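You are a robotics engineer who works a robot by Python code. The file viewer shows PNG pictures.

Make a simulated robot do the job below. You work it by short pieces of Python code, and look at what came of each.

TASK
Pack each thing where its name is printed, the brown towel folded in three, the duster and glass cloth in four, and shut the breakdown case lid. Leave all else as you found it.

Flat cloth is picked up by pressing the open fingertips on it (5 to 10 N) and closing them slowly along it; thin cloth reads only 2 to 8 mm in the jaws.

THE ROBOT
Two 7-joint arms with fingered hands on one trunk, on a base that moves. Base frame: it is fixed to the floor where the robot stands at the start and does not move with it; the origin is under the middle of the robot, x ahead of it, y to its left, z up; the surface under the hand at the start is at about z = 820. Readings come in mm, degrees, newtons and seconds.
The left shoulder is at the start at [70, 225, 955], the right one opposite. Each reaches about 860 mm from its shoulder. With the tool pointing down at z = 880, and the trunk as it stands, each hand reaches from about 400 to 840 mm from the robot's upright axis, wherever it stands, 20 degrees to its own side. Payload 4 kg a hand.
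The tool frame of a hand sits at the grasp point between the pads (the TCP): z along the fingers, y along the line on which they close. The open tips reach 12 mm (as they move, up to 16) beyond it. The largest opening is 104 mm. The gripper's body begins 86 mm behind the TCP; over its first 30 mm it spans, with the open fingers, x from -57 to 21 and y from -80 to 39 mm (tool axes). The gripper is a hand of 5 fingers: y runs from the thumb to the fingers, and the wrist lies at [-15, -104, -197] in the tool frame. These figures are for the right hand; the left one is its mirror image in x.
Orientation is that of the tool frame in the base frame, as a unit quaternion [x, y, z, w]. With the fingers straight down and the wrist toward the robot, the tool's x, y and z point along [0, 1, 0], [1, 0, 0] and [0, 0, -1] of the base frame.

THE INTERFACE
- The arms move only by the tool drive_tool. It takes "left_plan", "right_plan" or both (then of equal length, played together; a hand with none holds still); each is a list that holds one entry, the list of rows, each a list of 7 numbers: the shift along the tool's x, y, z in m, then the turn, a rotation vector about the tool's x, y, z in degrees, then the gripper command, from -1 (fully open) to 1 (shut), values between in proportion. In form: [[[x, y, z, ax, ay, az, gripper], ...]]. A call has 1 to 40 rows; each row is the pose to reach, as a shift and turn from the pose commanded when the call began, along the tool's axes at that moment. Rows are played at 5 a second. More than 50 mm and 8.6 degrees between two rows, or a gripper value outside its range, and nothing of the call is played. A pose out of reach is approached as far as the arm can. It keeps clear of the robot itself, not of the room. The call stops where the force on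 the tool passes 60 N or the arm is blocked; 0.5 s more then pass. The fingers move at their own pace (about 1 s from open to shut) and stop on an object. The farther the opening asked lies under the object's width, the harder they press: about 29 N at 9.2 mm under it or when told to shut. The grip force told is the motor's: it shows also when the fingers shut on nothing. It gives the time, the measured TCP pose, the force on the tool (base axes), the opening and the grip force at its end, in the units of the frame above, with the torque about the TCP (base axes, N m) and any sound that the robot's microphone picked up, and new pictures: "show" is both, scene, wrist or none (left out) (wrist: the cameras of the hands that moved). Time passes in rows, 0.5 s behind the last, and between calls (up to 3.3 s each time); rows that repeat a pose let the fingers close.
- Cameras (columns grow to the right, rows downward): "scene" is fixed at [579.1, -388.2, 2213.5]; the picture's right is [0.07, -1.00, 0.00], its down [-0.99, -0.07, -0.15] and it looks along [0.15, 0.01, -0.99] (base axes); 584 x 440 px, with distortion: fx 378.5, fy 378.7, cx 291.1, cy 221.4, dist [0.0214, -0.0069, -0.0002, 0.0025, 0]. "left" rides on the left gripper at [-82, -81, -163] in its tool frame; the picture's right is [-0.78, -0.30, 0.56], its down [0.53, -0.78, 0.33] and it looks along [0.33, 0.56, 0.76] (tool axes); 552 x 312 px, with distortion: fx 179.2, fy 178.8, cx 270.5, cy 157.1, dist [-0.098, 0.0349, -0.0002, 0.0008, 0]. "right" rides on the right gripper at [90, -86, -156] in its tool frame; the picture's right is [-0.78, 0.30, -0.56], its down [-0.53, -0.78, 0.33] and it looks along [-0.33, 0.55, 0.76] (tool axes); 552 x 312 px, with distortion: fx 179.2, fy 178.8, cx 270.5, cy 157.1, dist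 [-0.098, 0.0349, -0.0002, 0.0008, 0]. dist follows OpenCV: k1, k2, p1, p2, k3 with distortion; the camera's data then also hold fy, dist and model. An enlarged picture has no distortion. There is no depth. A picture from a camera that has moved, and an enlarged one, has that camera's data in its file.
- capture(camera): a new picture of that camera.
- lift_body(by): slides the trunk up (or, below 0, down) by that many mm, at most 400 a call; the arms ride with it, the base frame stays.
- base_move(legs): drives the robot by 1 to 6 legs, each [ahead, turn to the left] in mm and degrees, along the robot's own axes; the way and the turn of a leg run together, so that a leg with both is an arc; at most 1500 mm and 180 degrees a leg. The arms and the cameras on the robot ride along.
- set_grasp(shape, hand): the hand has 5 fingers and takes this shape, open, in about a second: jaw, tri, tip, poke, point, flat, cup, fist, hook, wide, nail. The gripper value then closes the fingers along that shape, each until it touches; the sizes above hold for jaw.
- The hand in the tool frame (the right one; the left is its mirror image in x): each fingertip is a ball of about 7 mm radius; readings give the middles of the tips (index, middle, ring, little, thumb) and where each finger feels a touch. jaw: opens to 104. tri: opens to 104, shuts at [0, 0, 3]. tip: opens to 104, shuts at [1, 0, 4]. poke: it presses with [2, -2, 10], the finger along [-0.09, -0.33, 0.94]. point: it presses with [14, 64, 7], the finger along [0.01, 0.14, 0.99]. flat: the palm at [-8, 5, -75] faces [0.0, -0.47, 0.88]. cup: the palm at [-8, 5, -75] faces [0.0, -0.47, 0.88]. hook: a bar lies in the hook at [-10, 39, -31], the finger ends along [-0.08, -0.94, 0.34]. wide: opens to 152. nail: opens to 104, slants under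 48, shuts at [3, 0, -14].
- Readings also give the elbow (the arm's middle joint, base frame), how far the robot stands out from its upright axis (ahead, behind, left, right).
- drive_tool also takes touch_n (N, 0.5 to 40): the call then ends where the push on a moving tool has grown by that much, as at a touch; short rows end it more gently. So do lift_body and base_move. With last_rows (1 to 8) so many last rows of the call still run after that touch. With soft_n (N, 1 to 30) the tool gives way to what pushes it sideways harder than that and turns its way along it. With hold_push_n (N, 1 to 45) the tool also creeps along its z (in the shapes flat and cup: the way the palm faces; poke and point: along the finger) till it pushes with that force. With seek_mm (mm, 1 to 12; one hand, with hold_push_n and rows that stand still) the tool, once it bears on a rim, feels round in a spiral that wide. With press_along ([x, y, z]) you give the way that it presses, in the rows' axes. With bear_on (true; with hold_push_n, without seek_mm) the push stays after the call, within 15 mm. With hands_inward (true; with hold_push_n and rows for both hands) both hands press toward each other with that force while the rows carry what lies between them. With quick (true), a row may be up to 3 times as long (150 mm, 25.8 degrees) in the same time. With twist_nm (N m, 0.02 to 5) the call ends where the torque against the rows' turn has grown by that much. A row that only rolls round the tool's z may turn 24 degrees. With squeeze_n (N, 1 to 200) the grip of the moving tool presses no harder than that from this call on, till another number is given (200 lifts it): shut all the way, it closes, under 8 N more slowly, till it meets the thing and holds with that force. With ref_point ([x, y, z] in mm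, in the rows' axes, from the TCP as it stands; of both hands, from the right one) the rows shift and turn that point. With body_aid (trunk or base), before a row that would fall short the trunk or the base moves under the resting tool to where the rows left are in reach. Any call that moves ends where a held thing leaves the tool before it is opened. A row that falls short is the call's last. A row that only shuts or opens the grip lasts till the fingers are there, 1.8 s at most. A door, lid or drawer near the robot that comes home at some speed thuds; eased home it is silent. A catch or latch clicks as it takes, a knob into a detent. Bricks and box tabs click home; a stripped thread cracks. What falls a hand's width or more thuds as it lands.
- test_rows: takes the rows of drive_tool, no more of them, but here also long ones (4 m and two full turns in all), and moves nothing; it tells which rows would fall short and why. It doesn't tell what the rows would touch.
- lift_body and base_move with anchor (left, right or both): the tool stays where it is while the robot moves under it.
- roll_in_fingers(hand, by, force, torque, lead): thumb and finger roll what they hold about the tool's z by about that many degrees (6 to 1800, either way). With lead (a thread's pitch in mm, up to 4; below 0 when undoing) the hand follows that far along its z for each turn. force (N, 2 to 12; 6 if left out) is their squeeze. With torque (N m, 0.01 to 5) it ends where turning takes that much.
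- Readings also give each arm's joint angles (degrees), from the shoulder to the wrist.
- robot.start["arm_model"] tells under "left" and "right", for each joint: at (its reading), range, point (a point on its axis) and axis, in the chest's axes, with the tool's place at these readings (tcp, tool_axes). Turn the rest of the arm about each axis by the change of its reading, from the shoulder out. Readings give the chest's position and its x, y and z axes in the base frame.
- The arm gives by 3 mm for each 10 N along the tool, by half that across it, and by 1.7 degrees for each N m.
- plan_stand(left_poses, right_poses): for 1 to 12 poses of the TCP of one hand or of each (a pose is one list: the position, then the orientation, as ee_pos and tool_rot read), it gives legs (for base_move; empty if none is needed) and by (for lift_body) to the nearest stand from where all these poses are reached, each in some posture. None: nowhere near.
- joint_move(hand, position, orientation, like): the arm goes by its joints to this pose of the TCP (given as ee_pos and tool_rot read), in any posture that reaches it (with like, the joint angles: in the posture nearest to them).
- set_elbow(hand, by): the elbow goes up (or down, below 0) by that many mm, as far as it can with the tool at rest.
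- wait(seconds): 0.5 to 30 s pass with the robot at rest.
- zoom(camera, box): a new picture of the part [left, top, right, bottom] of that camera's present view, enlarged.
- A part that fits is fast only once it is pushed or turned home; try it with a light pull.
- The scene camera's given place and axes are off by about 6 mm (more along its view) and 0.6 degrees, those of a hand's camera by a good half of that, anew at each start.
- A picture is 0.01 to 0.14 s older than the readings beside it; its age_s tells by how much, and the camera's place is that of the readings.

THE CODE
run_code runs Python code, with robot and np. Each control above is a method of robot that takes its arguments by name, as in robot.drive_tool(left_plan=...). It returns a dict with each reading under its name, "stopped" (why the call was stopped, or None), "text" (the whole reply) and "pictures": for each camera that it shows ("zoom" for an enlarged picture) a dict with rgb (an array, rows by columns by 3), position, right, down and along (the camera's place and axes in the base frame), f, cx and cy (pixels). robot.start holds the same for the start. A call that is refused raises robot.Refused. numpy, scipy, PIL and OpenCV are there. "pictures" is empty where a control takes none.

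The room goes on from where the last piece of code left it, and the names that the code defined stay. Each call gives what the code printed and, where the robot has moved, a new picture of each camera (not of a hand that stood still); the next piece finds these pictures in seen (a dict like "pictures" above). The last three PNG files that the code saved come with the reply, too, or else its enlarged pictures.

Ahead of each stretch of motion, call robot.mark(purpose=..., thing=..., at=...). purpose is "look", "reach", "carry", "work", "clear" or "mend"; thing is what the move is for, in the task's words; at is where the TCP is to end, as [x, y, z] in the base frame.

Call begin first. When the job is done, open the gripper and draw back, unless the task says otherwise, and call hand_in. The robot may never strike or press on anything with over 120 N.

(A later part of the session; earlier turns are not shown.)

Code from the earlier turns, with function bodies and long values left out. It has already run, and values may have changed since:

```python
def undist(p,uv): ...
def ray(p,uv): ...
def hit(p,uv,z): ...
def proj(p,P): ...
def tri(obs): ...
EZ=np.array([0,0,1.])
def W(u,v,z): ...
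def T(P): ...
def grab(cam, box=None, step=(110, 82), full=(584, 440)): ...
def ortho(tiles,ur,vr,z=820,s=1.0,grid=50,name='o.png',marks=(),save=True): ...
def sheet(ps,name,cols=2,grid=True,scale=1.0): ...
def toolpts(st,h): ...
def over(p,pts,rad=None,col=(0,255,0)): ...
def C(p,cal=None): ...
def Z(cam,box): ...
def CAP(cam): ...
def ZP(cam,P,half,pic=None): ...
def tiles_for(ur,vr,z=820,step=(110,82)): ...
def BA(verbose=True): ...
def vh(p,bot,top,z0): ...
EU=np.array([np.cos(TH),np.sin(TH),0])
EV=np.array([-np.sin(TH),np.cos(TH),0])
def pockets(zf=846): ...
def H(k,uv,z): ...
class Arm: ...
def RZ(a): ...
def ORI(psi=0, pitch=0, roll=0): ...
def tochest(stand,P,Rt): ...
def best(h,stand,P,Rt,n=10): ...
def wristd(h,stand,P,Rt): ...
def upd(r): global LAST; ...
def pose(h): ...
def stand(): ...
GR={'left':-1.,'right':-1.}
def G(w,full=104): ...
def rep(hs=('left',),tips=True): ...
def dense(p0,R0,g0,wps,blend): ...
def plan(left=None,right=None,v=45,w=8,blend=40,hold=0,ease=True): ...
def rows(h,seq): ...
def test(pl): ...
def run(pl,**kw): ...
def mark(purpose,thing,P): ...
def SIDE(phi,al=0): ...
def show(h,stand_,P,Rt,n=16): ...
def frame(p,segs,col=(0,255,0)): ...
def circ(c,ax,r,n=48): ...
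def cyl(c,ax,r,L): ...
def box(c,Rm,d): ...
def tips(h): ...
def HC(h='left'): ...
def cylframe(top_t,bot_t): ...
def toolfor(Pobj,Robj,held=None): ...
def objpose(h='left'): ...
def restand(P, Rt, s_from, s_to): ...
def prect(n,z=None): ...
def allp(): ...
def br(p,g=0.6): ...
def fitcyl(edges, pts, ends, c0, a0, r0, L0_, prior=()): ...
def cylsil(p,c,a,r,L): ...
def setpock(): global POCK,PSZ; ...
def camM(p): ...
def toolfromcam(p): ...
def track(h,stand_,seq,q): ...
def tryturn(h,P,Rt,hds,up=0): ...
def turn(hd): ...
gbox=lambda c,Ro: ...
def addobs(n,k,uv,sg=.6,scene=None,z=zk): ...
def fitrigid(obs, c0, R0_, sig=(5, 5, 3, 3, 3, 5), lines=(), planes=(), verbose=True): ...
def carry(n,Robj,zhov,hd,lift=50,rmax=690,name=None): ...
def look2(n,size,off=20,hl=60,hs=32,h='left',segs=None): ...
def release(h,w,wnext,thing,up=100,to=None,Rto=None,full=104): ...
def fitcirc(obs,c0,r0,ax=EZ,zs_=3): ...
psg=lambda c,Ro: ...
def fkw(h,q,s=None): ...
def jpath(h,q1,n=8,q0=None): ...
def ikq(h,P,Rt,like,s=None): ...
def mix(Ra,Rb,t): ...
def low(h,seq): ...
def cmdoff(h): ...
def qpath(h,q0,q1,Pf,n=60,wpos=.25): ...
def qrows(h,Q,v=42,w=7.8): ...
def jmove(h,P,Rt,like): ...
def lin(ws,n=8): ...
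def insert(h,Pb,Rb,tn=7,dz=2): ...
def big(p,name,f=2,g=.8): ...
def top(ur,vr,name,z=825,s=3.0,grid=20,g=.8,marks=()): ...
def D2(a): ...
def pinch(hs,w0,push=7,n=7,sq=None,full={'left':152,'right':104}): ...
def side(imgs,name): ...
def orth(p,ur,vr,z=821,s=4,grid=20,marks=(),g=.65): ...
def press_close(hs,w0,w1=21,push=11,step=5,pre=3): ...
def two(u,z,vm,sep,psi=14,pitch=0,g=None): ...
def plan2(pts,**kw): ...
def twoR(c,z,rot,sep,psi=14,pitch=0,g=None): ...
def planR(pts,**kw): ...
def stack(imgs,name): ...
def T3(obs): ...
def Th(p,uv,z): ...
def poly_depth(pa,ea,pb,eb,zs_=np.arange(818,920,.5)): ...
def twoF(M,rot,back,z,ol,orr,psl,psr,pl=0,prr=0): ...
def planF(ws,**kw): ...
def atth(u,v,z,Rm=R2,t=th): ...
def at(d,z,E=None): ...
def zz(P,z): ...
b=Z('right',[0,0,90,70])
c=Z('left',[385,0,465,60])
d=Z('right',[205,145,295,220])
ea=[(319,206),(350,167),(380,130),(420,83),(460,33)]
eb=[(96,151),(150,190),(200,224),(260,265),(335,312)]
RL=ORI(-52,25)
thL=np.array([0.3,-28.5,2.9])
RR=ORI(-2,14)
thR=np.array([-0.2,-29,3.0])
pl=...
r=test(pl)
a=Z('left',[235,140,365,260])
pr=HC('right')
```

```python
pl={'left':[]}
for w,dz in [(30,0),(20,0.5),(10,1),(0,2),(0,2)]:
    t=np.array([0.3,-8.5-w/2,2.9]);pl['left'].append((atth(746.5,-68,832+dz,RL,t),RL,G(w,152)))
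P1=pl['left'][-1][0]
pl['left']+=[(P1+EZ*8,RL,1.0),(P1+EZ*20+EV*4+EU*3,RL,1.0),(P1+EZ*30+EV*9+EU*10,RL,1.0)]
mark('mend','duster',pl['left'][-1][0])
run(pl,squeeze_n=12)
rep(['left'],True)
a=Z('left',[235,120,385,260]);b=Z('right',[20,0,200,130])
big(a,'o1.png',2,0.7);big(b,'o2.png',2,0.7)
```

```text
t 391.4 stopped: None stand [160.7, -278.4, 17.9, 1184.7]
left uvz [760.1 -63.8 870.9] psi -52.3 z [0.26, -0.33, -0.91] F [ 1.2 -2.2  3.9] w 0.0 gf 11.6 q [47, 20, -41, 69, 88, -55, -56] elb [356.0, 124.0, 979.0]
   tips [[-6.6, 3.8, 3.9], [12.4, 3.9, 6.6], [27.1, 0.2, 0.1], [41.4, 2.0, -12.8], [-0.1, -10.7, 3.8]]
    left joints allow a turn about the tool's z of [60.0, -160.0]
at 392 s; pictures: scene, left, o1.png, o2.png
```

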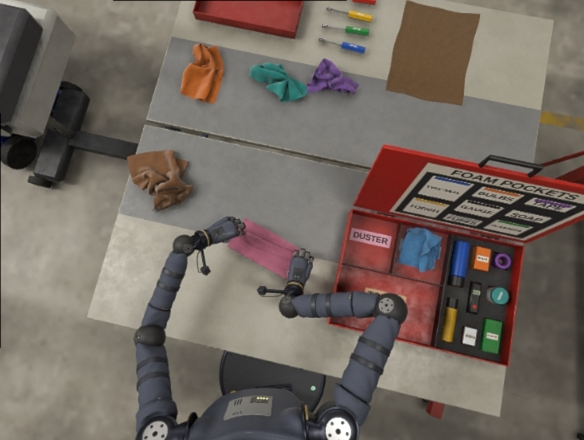

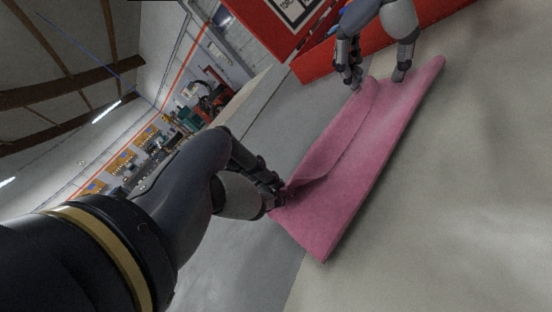

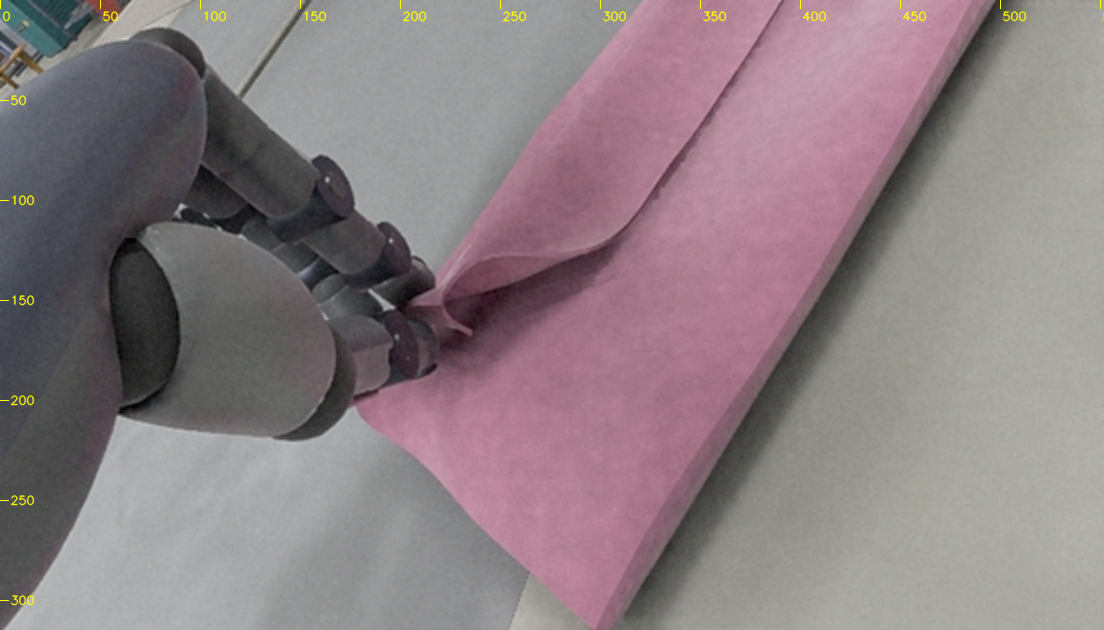

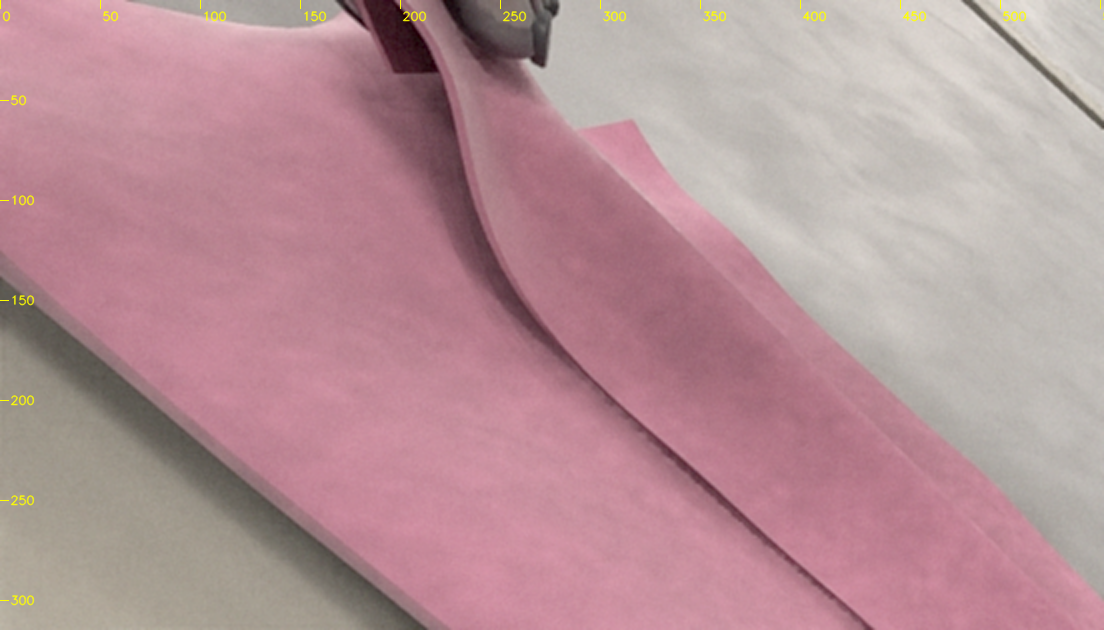

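```python
mark('mend','duster',W(806,-63,850))
pl=plan(left=[(W(772,-56,895),ORI(-42,3),None),(W(797,-58,878),ORI(-33,-12),None),(W(806,-62,852),ORI(-30,-18),None)],v=18,blend=15)
r=test(pl)
assert 'every row' in r['text']
run(pl)
rep(['left'],True)
pl_=HC('left');pr=HC('right')
big(pl_,'o1.png',2,0.7);big(pr,'o2.png',2,0.7)
top((560,860),(-400,20),'o3.png',z=825,s=2.6)
```

```text
8 rows: every row is in reach
left fingertips at the last pose, as now bent (base frame): [[783.0, -198.0, 847.0], [794.0, -184.0, 845.0], [802.0, -171.0, 852.0], [816.0, -163.0, 863.0], [776.0, -185.0, 852.0]]
t 394.0 stopped: None stand [160.7, -278.6, 17.9, 1184.9]
left uvz [805.9 -63.4 852.5] psi -30.1 z [-0.27, 0.15, -0.95] F [-0.4 -2.7  2.6] w 0.0 gf 11.9 q [73, -5, -64, 27, 65, -69, -21] elb [472.0, 11.0, 1099.0]
   tips [[-6.6, 3.8, 3.9], [12.3, 4.6, 6.3], [27.1, 0.2, 0.1], [41.4, 2.0, -12.8], [-0.1, -10.7, 3.8]]
    left joints allow a turn about the tool's z of [0.0, -70.0]
at 395 s; pictures: scene, left, o1.png, o2.png, o3.png
```

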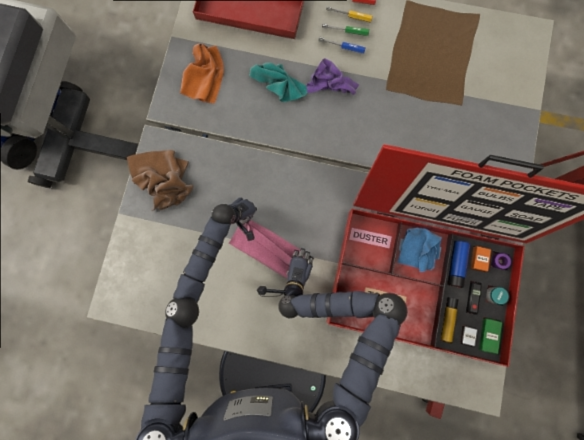

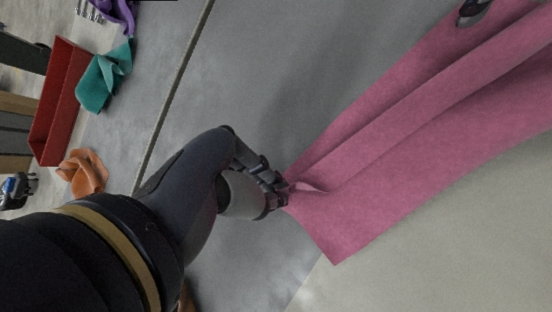

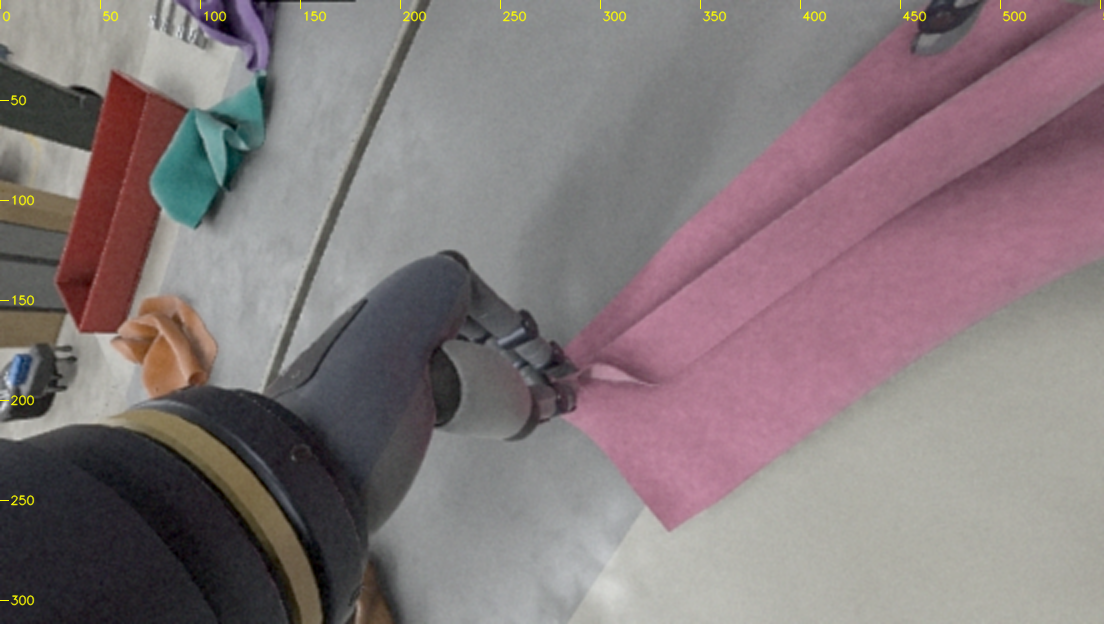

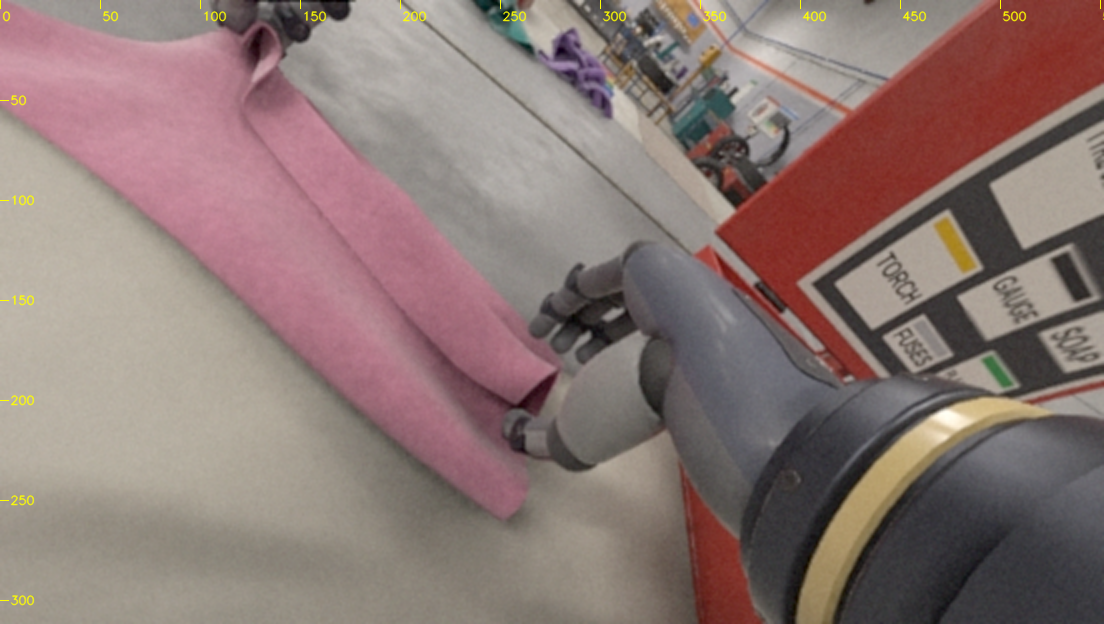

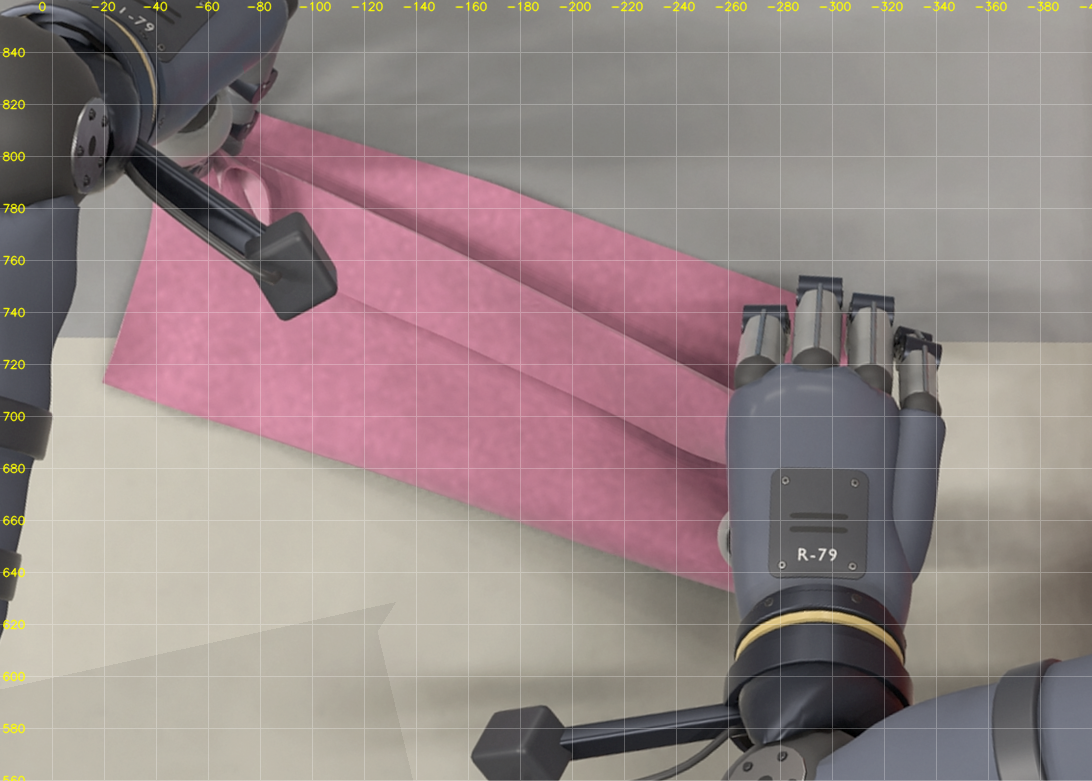

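```python
d=Z('right',[205,150,305,235]);big(d,'o1.png',2,0.7)
a=Z('left',[255,150,355,225]);big(a,'o2.png',2,0.7)
c=Z('left',[440,0,552,120]);big(c,'o3.png',2,0.7)
for z in (830,840,850,860): print(z,Th(pr,(258,202),z),Th(pr,(279,185),z))
```

```text
830 [ 683.5 -279.8  830. ] [ 719.6 -304.3  830. ]
840 [ 676.8 -274.2  840. ] [ 710.4 -297.   840. ]
850 [ 670.1 -268.6  850. ] [ 701.3 -289.7  850. ]
860 [ 663.5 -263.   860. ] [ 692.2 -282.4  860. ]
at 395 s; pictures: o1.png, o2.png, o3.png
```

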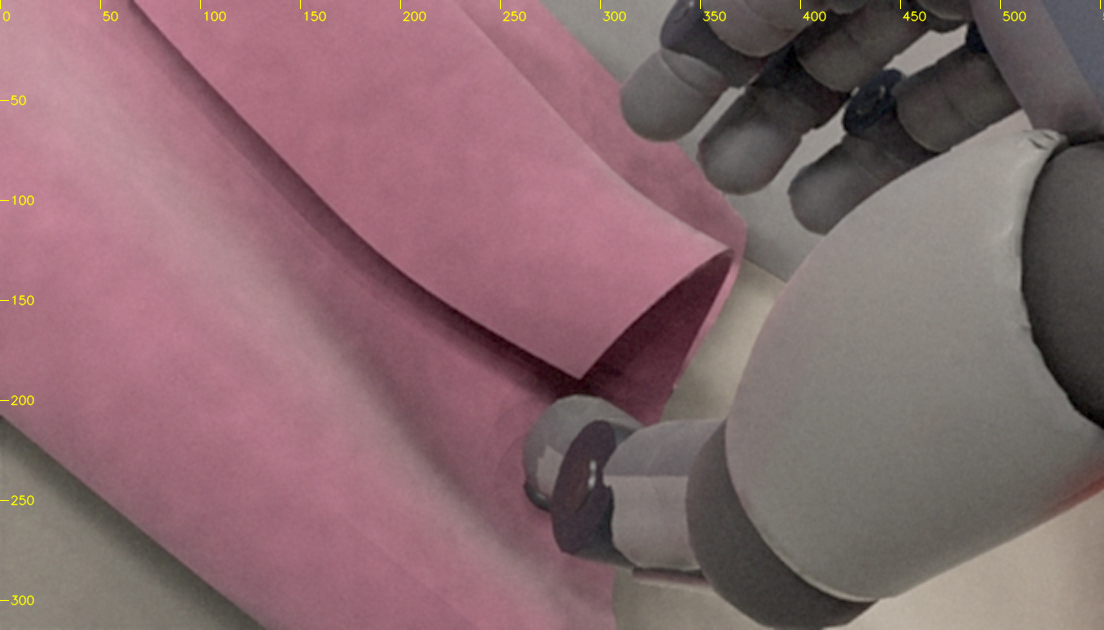

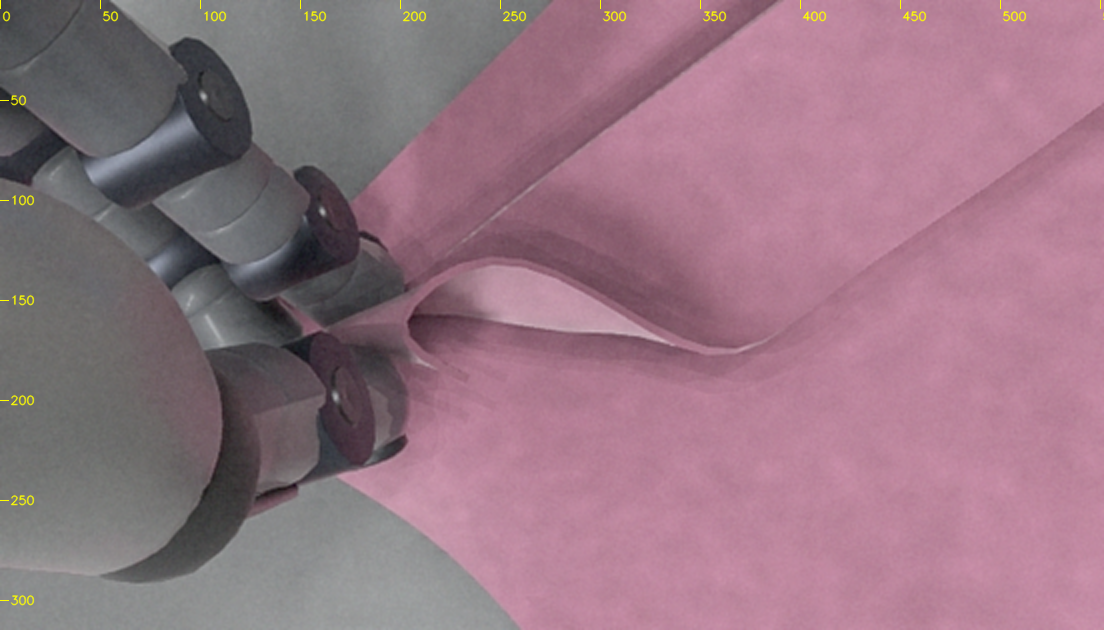

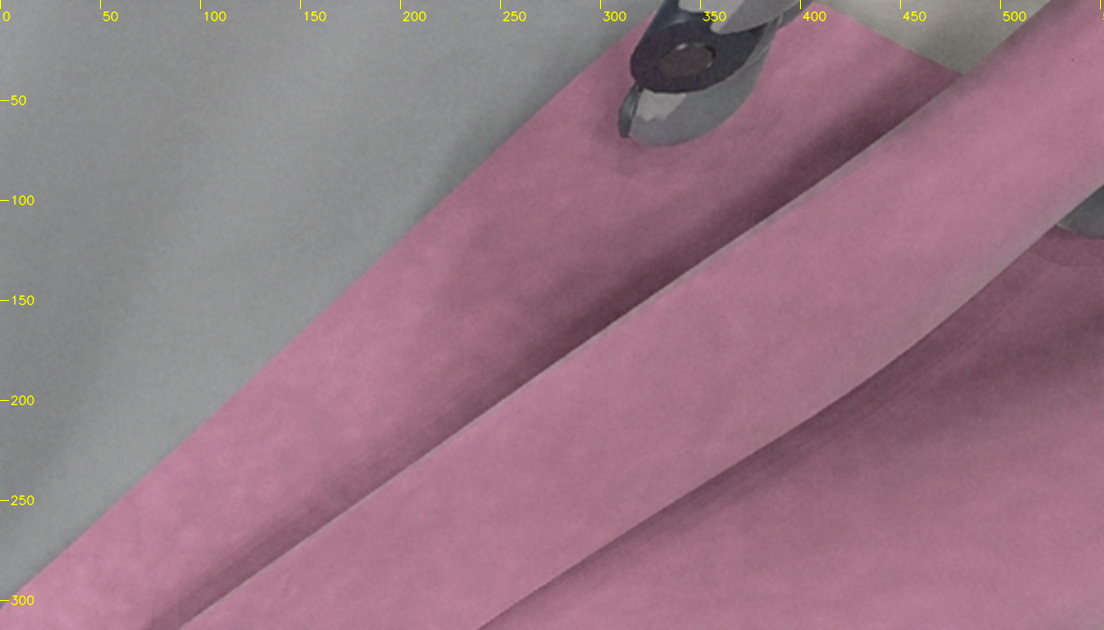

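```python
RR=ORI(-2,14)
seq=[(675,-278,832.5,42),(685,-269,834,42),(694,-270,840,42),(701,-273,849,38),(704,-275,854,26),(705,-276,855,12),(705,-276,855,0),(705,-276,855,0),(705,-276,855,0)]
pl={'right':[(atth(u,v,z,RR,np.array([-0.2,-8.5-w/2,3.0])),RR,G(w)) for u,v,z,w in seq]}
mark('mend','duster',pl['right'][-1][0])
r=test(pl)
assert 'every row' in r['text']
run(pl,squeeze_n=12)
rep(['right'],True)
d=Z('right',[190,120,320,235]);big(d,'o1.png',2,0.7)
pl_=HC('left');big(pl_,'o2.png',2,0.7)
top((560,860),(-400,20),'o3.png',z=825,s=2.6)
```

```text
9 rows: every row is in reach
right fingertips at the last pose, as now bent (base frame): [[687.0, -388.0, 862.0], [684.0, -405.0, 862.0], [679.0, -421.0, 866.0], [676.0, -436.0, 878.0], [631.0, -384.0, 849.0]]
t 396.9 stopped: None stand [161.0, -278.4, 17.9, 1185.5]
right uvz [ 712.5 -277.6  859.1] psi -2.0 z [0.25, -0.01, -0.97] F [-0.3 -0.2  0.5] w 0.0 gf 2.9 q [85, 38, -117, 119, 23, -87, 118] elb [611.0, -566.0, 1154.0]
   tips [[6.2, 4.6, 4.8], [-10.5, 2.7, 4.1], [-27.7, 3.4, 0.3], [-42.8, 6.2, -12.3], [-0.2, -8.3, 3.3]]
    left_mean force [0.68, -1.08, 2.85]
    right_mean force [-0.4, -0.02, 0.45]
    right joints allow a turn about the tool's z of [70.0, -80.0]
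at 403 s; pictures: scene, right, o1.png, o2.png, o3.png
```

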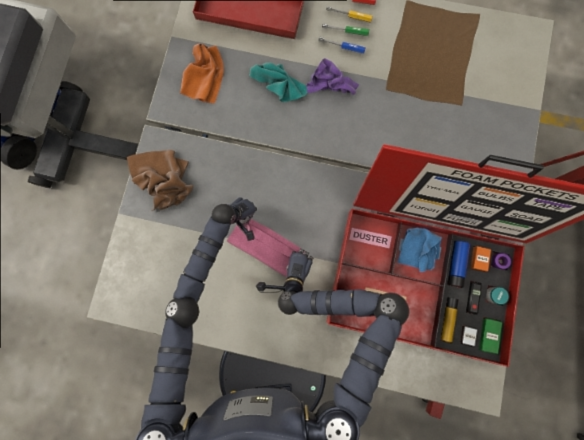

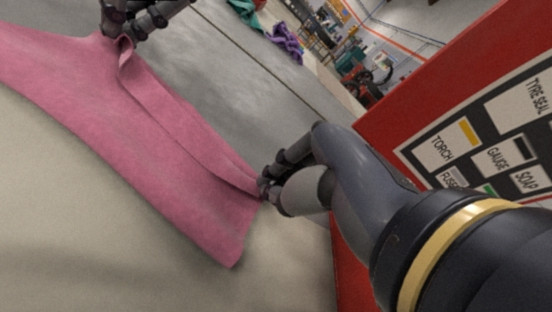

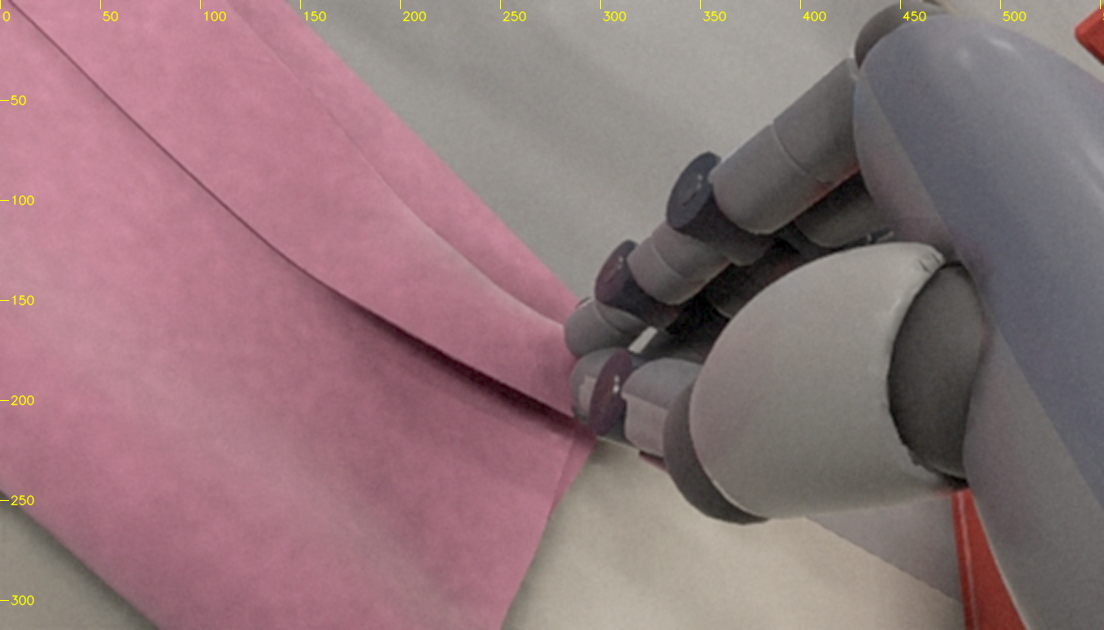

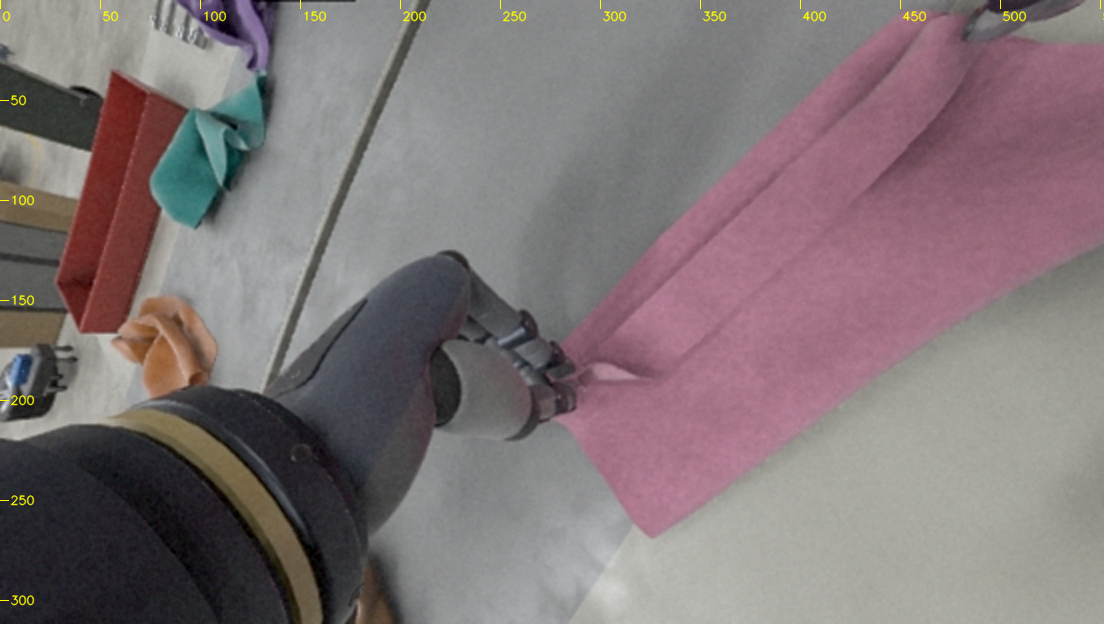

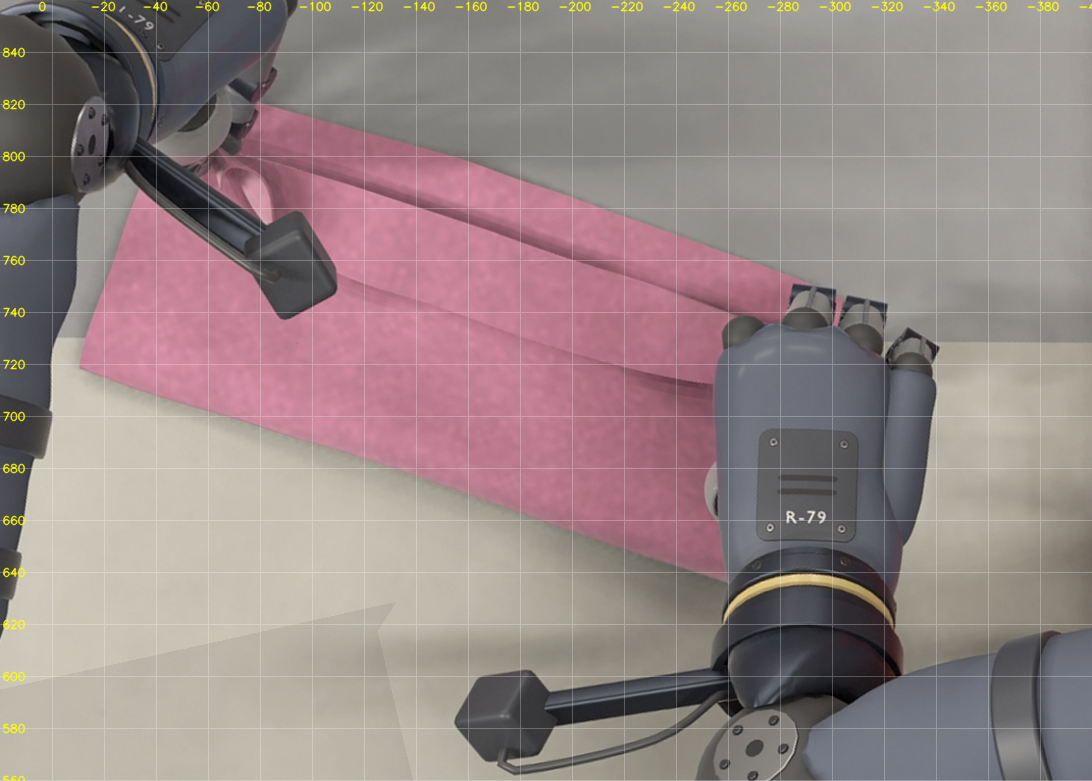

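```python
mark('mend','duster',W(790,-57,850))
pl=plan(left=[(W(765,-50,890),ORI(-30,-10),None),(W(778,-53,872),ORI(-30,-14),None),(W(790,-57,848),ORI(-30,-16),None)],
        right=[(W(700,-300,895),ORI(20,8),G(20)),(W(692,-325,905),ORI(45,4),G(34)),(W(690,-335,905),ORI(65,1),G(34))],v=20,blend=10)
r=test(pl)
assert 'every row' in r['text']
run(pl)
p,Rm=pose('left');n2=D2(-19);e2=D2(71)
mark('clear','duster',p+EZ*60)
pl={'left':[(p+n2*4,Rm,G(16,152)),(p+n2*12-EZ*1,ORI(-30,-10),G(30,152)),(p+n2*24,ORI(-30,-4),G(36,152)),(p+n2*36+EZ*6,ORI(-30,0),G(36,152)),(p+n2*36+EZ*30,ORI(-28,3),G(36,152)),(p+n2*14+EZ*55,ORI(-22,3),G(34,152)),(p-n2*20+EZ*66,ORI(-15,2),G(34,152)),(p-n2*40+EZ*70,ORI(-10,2),G(34,152))]}
r=test(pl)
assert 'every row' in r['text']
run(pl)
rep(['left','right'],True)
pl_=HC('left');pr=HC('right')
big(pl_,'o1.png',2,0.7);big(pr,'o2.png',2,0.7)
top((560,860),(-400,20),'o3.png',z=825,s=2.6)
```

```text
10 rows: every row is in reach
left fingertips at the last pose, as now bent (base frame): [[768.0, -189.0, 843.0], [780.0, -176.0, 841.0], [787.0, -162.0, 848.0], [801.0, -154.0, 859.0], [761.0, -176.0, 847.0]]
right fingertips at the last pose, as now bent (base frame): [[623.0, -434.0, 901.0], [637.0, -446.0, 902.0], [652.0, -454.0, 905.0], [666.0, -461.0, 917.0], [625.0, -445.0, 903.0]]
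8 rows: every row is in reach
left fingertips at the last pose, as now bent (base frame): [[736.0, -171.0, 914.0], [744.0, -155.0, 912.0], [743.0, -139.0, 918.0], [751.0, -125.0, 930.0], [725.0, -161.0, 914.0]]
t 409.2 stopped: None stand [161.2, -278.5, 17.9, 1184.8]
left uvz [752.9 -43.3 917.9] psi -10.1 z [0.03, -0.01, -1.0] F [ 1.7 -2.4  3. ] w 33.8 gf 0.1 q [62, 23, -60, 86, 46, -68, 26] elb [387.0, 151.0, 1046.0]
   tips [[-5.2, 23.8, 5.0], [11.4, 23.8, 3.9], [26.8, 25.3, 0.3], [42.4, 27.4, -12.0], [-0.1, -24.9, 3.3]]
right uvz [ 690.4 -334.   904.6] psi 64.8 z [0.01, 0.01, -1.0] F [0.3 0.1 1.3] w 33.8 gf 0.1 q [104, 64, -123, 116, 82, -31, 7] elb [534.0, -699.0, 1213.0]
   tips [[5.7, 23.8, 4.3], [-10.4, 24.2, 4.3], [-28.4, 24.4, -0.1], [-42.9, 27.1, -12.9], [-0.5, -23.5, 2.7]]
    left joints allow a turn about the tool's z of [90.0, -130.0]
at 409 s; pictures: scene, right, left, o1.png, o2.png, o3.png
```

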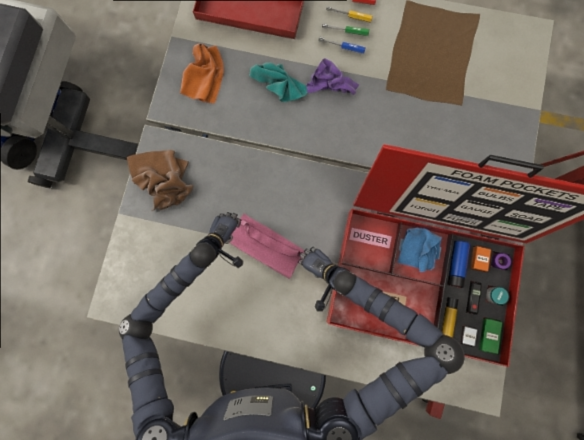

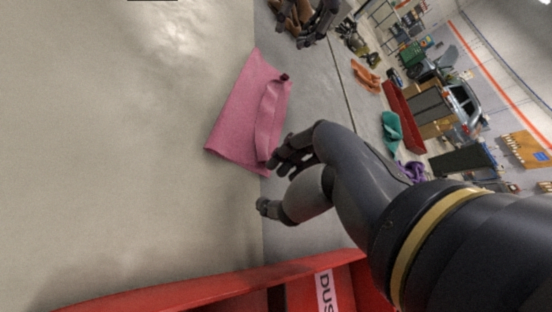

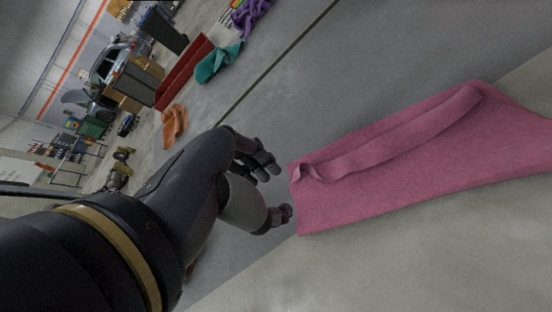

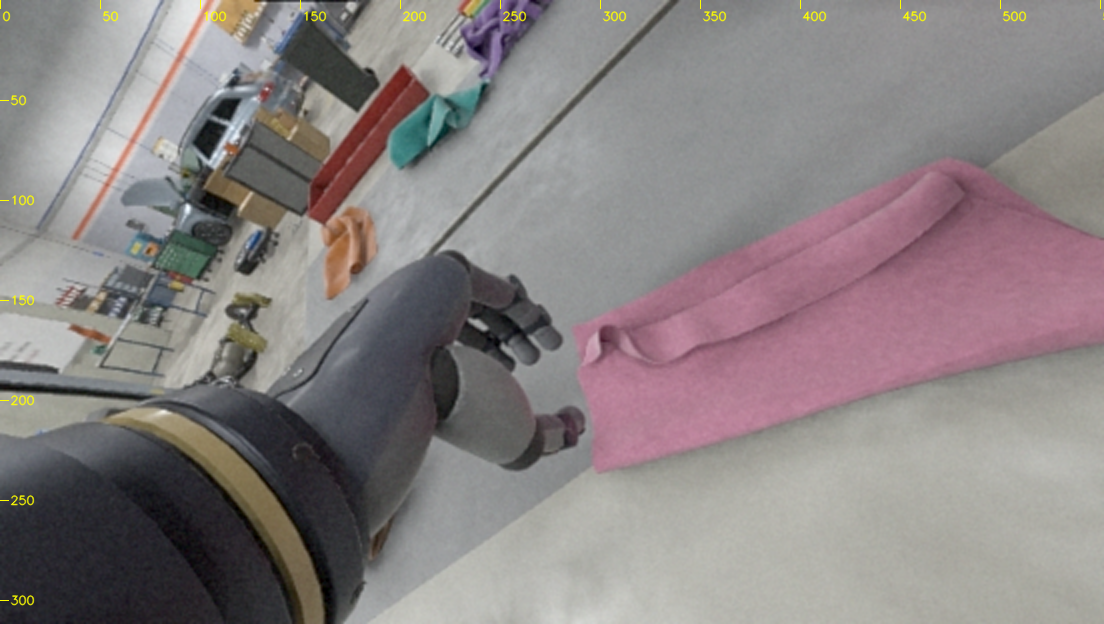

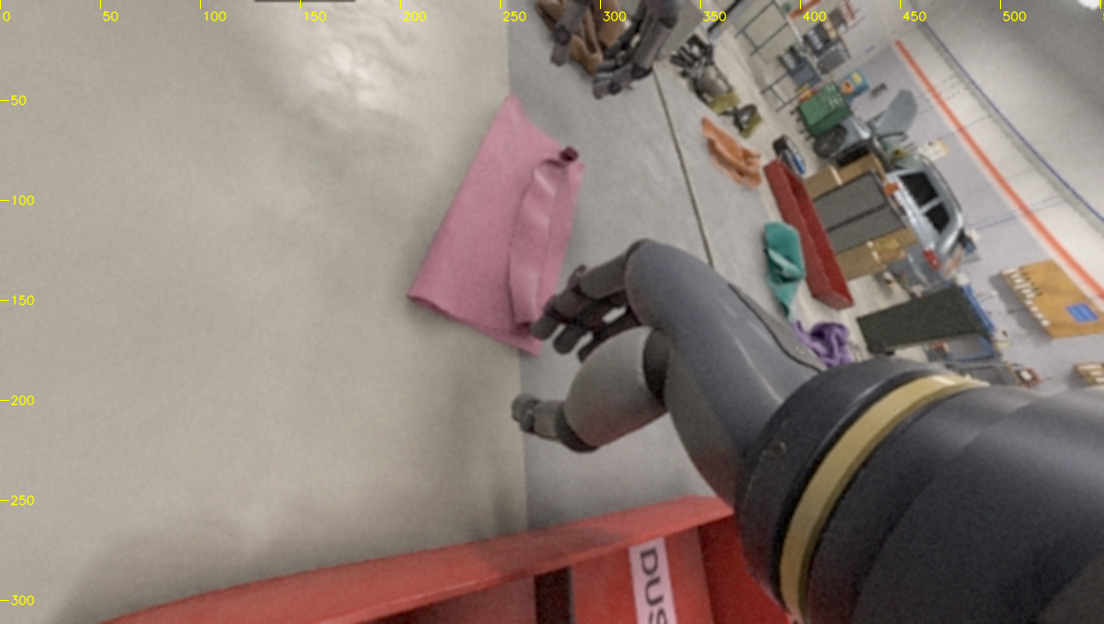

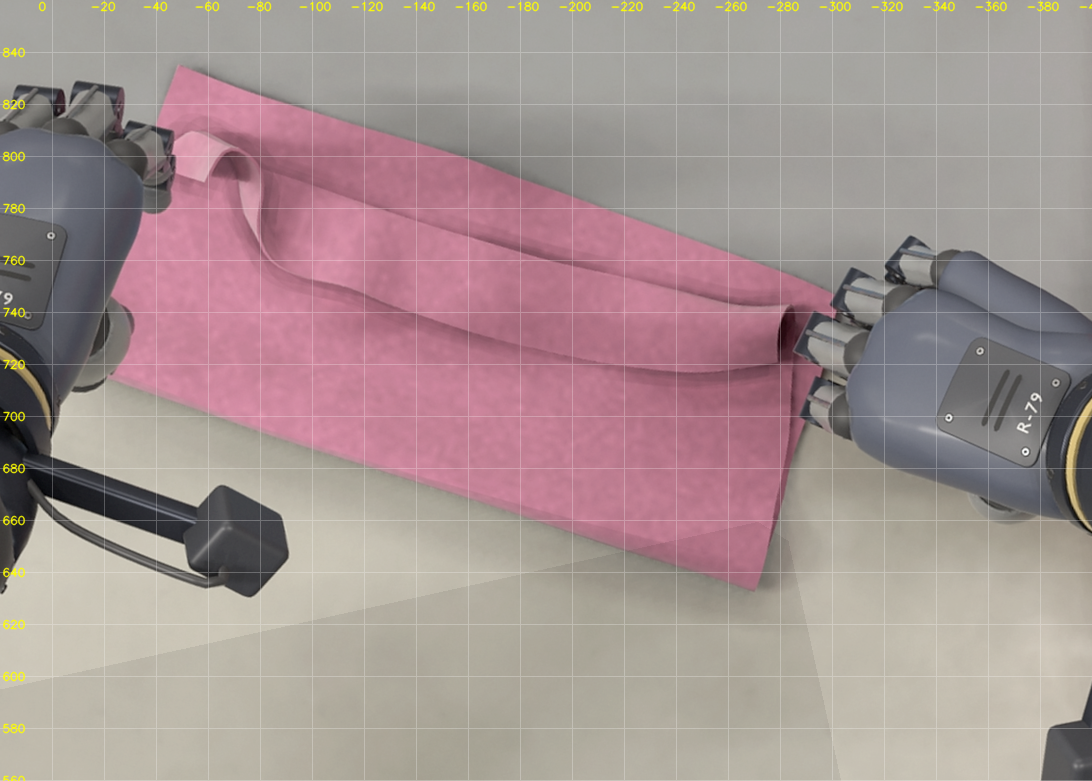

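```python
def pair(C,pc,z,sep,yaw,roll,pitch=0,gl=None,gr=None):
    e=D2(pc+90);P=W(C[0],C[1],z)
    return (P+e*sep/2,ORI(pc-yaw,pitch,-roll),gl),(P-e*sep/2,ORI(pc+yaw,pitch,roll),gr)
import io,contextlib
def tst(ws,n=300):
    pl={'left':[(a[0],a[1],GR['left'] if a[2] is None else a[2]) for a,b in ws],'right':[(b[0],b[1],GR['right'] if b[2] is None else b[2]) for a,b in ws]}
    with contextlib.redirect_stdout(io.StringIO()): r=test(pl)
    t=r['text'];i=t.find('left fingertips');print('   ',t[:i][:n].replace('\n',' | '))
    return r
Cc=(693.5,-273.5)
for yaw,roll,sep in [(20,10,90),(25,12,90),(15,15,90),(30,8,96),(20,15,84)]:
    print(yaw,roll,sep)
    tst([pair(Cc,72,900,200,yaw,roll,0,G(30,152),G(34)),pair(Cc,72,870,sep,yaw,roll,0,G(30,152),G(34)),pair(Cc,72,834,sep,yaw,roll,0,G(30,152),G(34))],600)
```

```text
20 10 90
    every row is in reach | 
25 12 90
    every row is in reach | 
15 15 90
    every row is in reach | 
30 8 96
    every row is in reach | 
20 15 84
    every row is in reach |
at 409 s; pictures: scene
```

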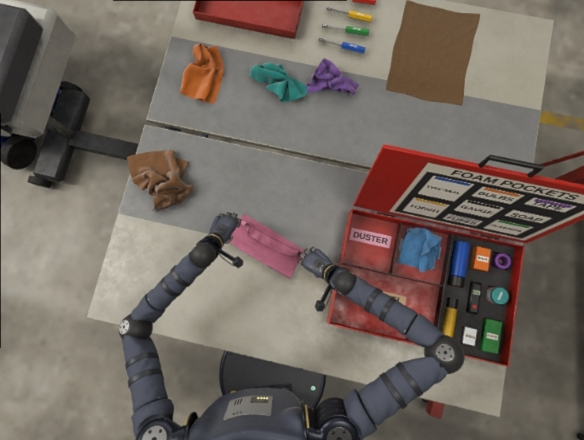

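```python
for yaw,roll,sep in [(0,0,20),(0,0,90),(0,0,140)]:
    print(yaw,roll,sep)
    tst([pair(Cc,72,900,200,yaw,roll,0,G(30,152),G(34)),pair(Cc,72,870,sep,yaw,roll,0,G(30,152),G(34)),pair(Cc,72,834,sep,yaw,roll,0,G(30,152),G(34))],600)
# own sphere model of a hand (right-hand coordinates)
def handsph(w):
    yf=8+w/2;S=[]
    for x,dz in [(6,4),(-11,4),(-28,0),(-43,-12)]:
        S+=[((x,yf,dz),8),((x+2,yf+14,dz-16),9),((x+3,yf+22,dz-38),10),((x+3,yf*0.6+24,dz-62),11)]
    S+=[((0,-yf,3),8),((0,-yf-10,-22),10),((2,-yf*.6-28,-52),14),((3,-45,-78),19)]
    for x in (2,-18,-38):
        S+=[((x,8,-82),21),((x,-18,-100),22),((x*.7-5,-42,-120),24)]
    S+=[((-15,-62,-140),38),((-15,-82,-168),38),((-15,-104,-197),45)]
    S+=[((90,-88,-162),24),((65,-86,-160),12),((45,-84,-160),12),((25,-82,-160),12)]
    return np.array([s[0] for s in S],float),np.array([s[1] for s in S],float)
def hworld(h,P,Rm,w):
    X,r=handsph(w)
    if h=='left': X=X*[-1,1,1]
    return P+X@Rm.T,r
def hclear(a,b,wl=34,wr=34):
    A,ra=hworld('left',a[0],a[1],wl);B,rb=hworld('right',b[0],b[1],wr)
    D=np.linalg.norm(A[:,None]-B[None],axis=2)-ra[:,None]-rb[None];i,j=np.unravel_index(D.argmin(),D.shape);return round(D.min(),1),int(i),int(j)
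for yaw,roll,sep in [(20,10,90),(25,12,90),(15,15,90),(30,8,96),(20,15,84),(25,12,84),(22,14,88)]:
    print(yaw,roll,sep,hclear(*pair(Cc,72,834,sep,yaw,roll)))
```

```text
0 0 20
    left hand would fall short: row 2, 3 (row 2: the arm would meet the robot's body; short by 24.0 mm and 0.0 degrees; no clear posture reaches the last pose from here; it does with the tool turned by [-7.0, -13.0, 0.0] degrees about the base axes; with body_aid the robot looks for a place from which the rows are in reach) | right hand would fall short: row 2, 3 (row 2: the arm would meet the other arm; short by 4.0 mm and 0.0 degrees; another posture of the arm reaches the last pose; with body_aid the robot looks for a place from which the rows are in reach) | 
0 0 90
    every row is in reach | 
0 0 140
    every row is in reach | 
20 10 90 (np.float64(-11.5), 32, 32)
25 12 90 (np.float64(17.9), 32, 32)
15 15 90 (np.float64(0.6), 32, 32)
30 8 96 (np.float64(20.7), 32, 32)
20 15 84 (np.float64(11.6), 32, 32)
25 12 84 (np.float64(11.9), 32, 32)
22 14 88 (np.float64(16.7), 32, 32)
at 409 s; pictures: scene
```

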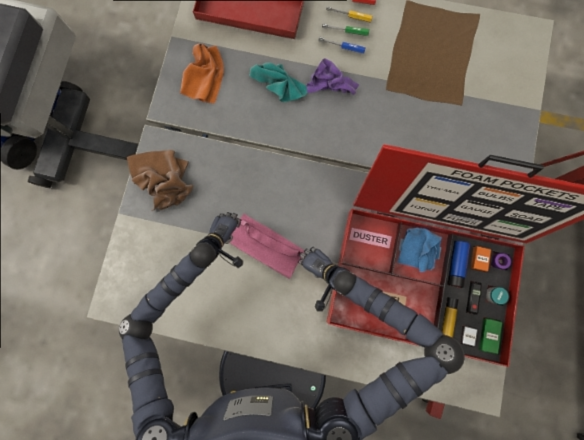

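```python
b=Z('right',[195,125,295,195]);big(b,'o1.png',2,0.7)
c=Z('left',[440,60,552,180]);big(c,'o2.png',2,0.7)
def boxd(X,r,lo,hi):
    d=np.maximum(np.maximum(np.array(lo)-X,X-np.array(hi)),0);return np.linalg.norm(d,axis=1)-r
BOX={'leftwall':((514,-438,820),(925,-434,896)),'farwall':((919,-1040,820),(925,-434,897)),'nearwall':((514,-1040,820),(518,-434,896)),
     'divU':((727,-806,820),(730,-434,866)),'divV':((728,-624,820),(925,-620,866)),'foam':((514,-1040,820),(925,-804,868)),'floor':((514,-1040,800),(925,-434,826))}
def cclear(h,P,Rm,w=20,skip=()):
    X,r=hworld(h,P,Rm,w);X=np.array([T(x) for x in X]);o={}
    for k,(lo,hi) in BOX.items():
        if k not in skip: o[k]=boxd(X,r,lo,hi).min()
    s=(X[:,2]-900);ul=926+np.clip(s,0,410)*(80/410);m=(X[:,1]<-434+r)&(X[:,2]>880)
    o['lid']=((ul-X[:,0])*0.98-r-3)[m].min() if m.any() else 999
    k=min(o,key=o.get);return k,round(float(o[k]),1)
for C_,z,pt in [((785,-546),850,0),((785,-540),850,0),((785,-546),850,-15),((880,-546),885,20),((880,-546),945,20),((730,-546),892,10)]:
    a_,b_=pair(C_,0,z,90,26,10,pt);print(C_,z,pt,cclear('left',a_[0],a_[1]),cclear('right',b_[0],b_[1]),hclear(a_,b_,10,10))
```

```text
(785, -546) 850 0 ('floor', 10.2) ('divV', -8.0) (np.float64(10.4), 32, 32)
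(785, -540) 850 0 ('floor', 10.2) ('divV', -5.0) (np.float64(10.4), 32, 32)
(785, -546) 850 -15 ('floor', 5.7) ('divV', -8.0) (np.float64(-32.0), 32, 32)
(880, -546) 885 20 ('lid', -3.8) ('lid', -3.8) (np.float64(43.3), 1, 1)
(880, -546) 945 20 ('lid', 7.7) ('lid', 7.7) (np.float64(43.3), 1, 1)
(730, -546) 892 10 ('divU', 15.7) ('divU', 15.7) (np.float64(35.9), 32, 32)
at 409 s; pictures: o1.png, o2.png
```

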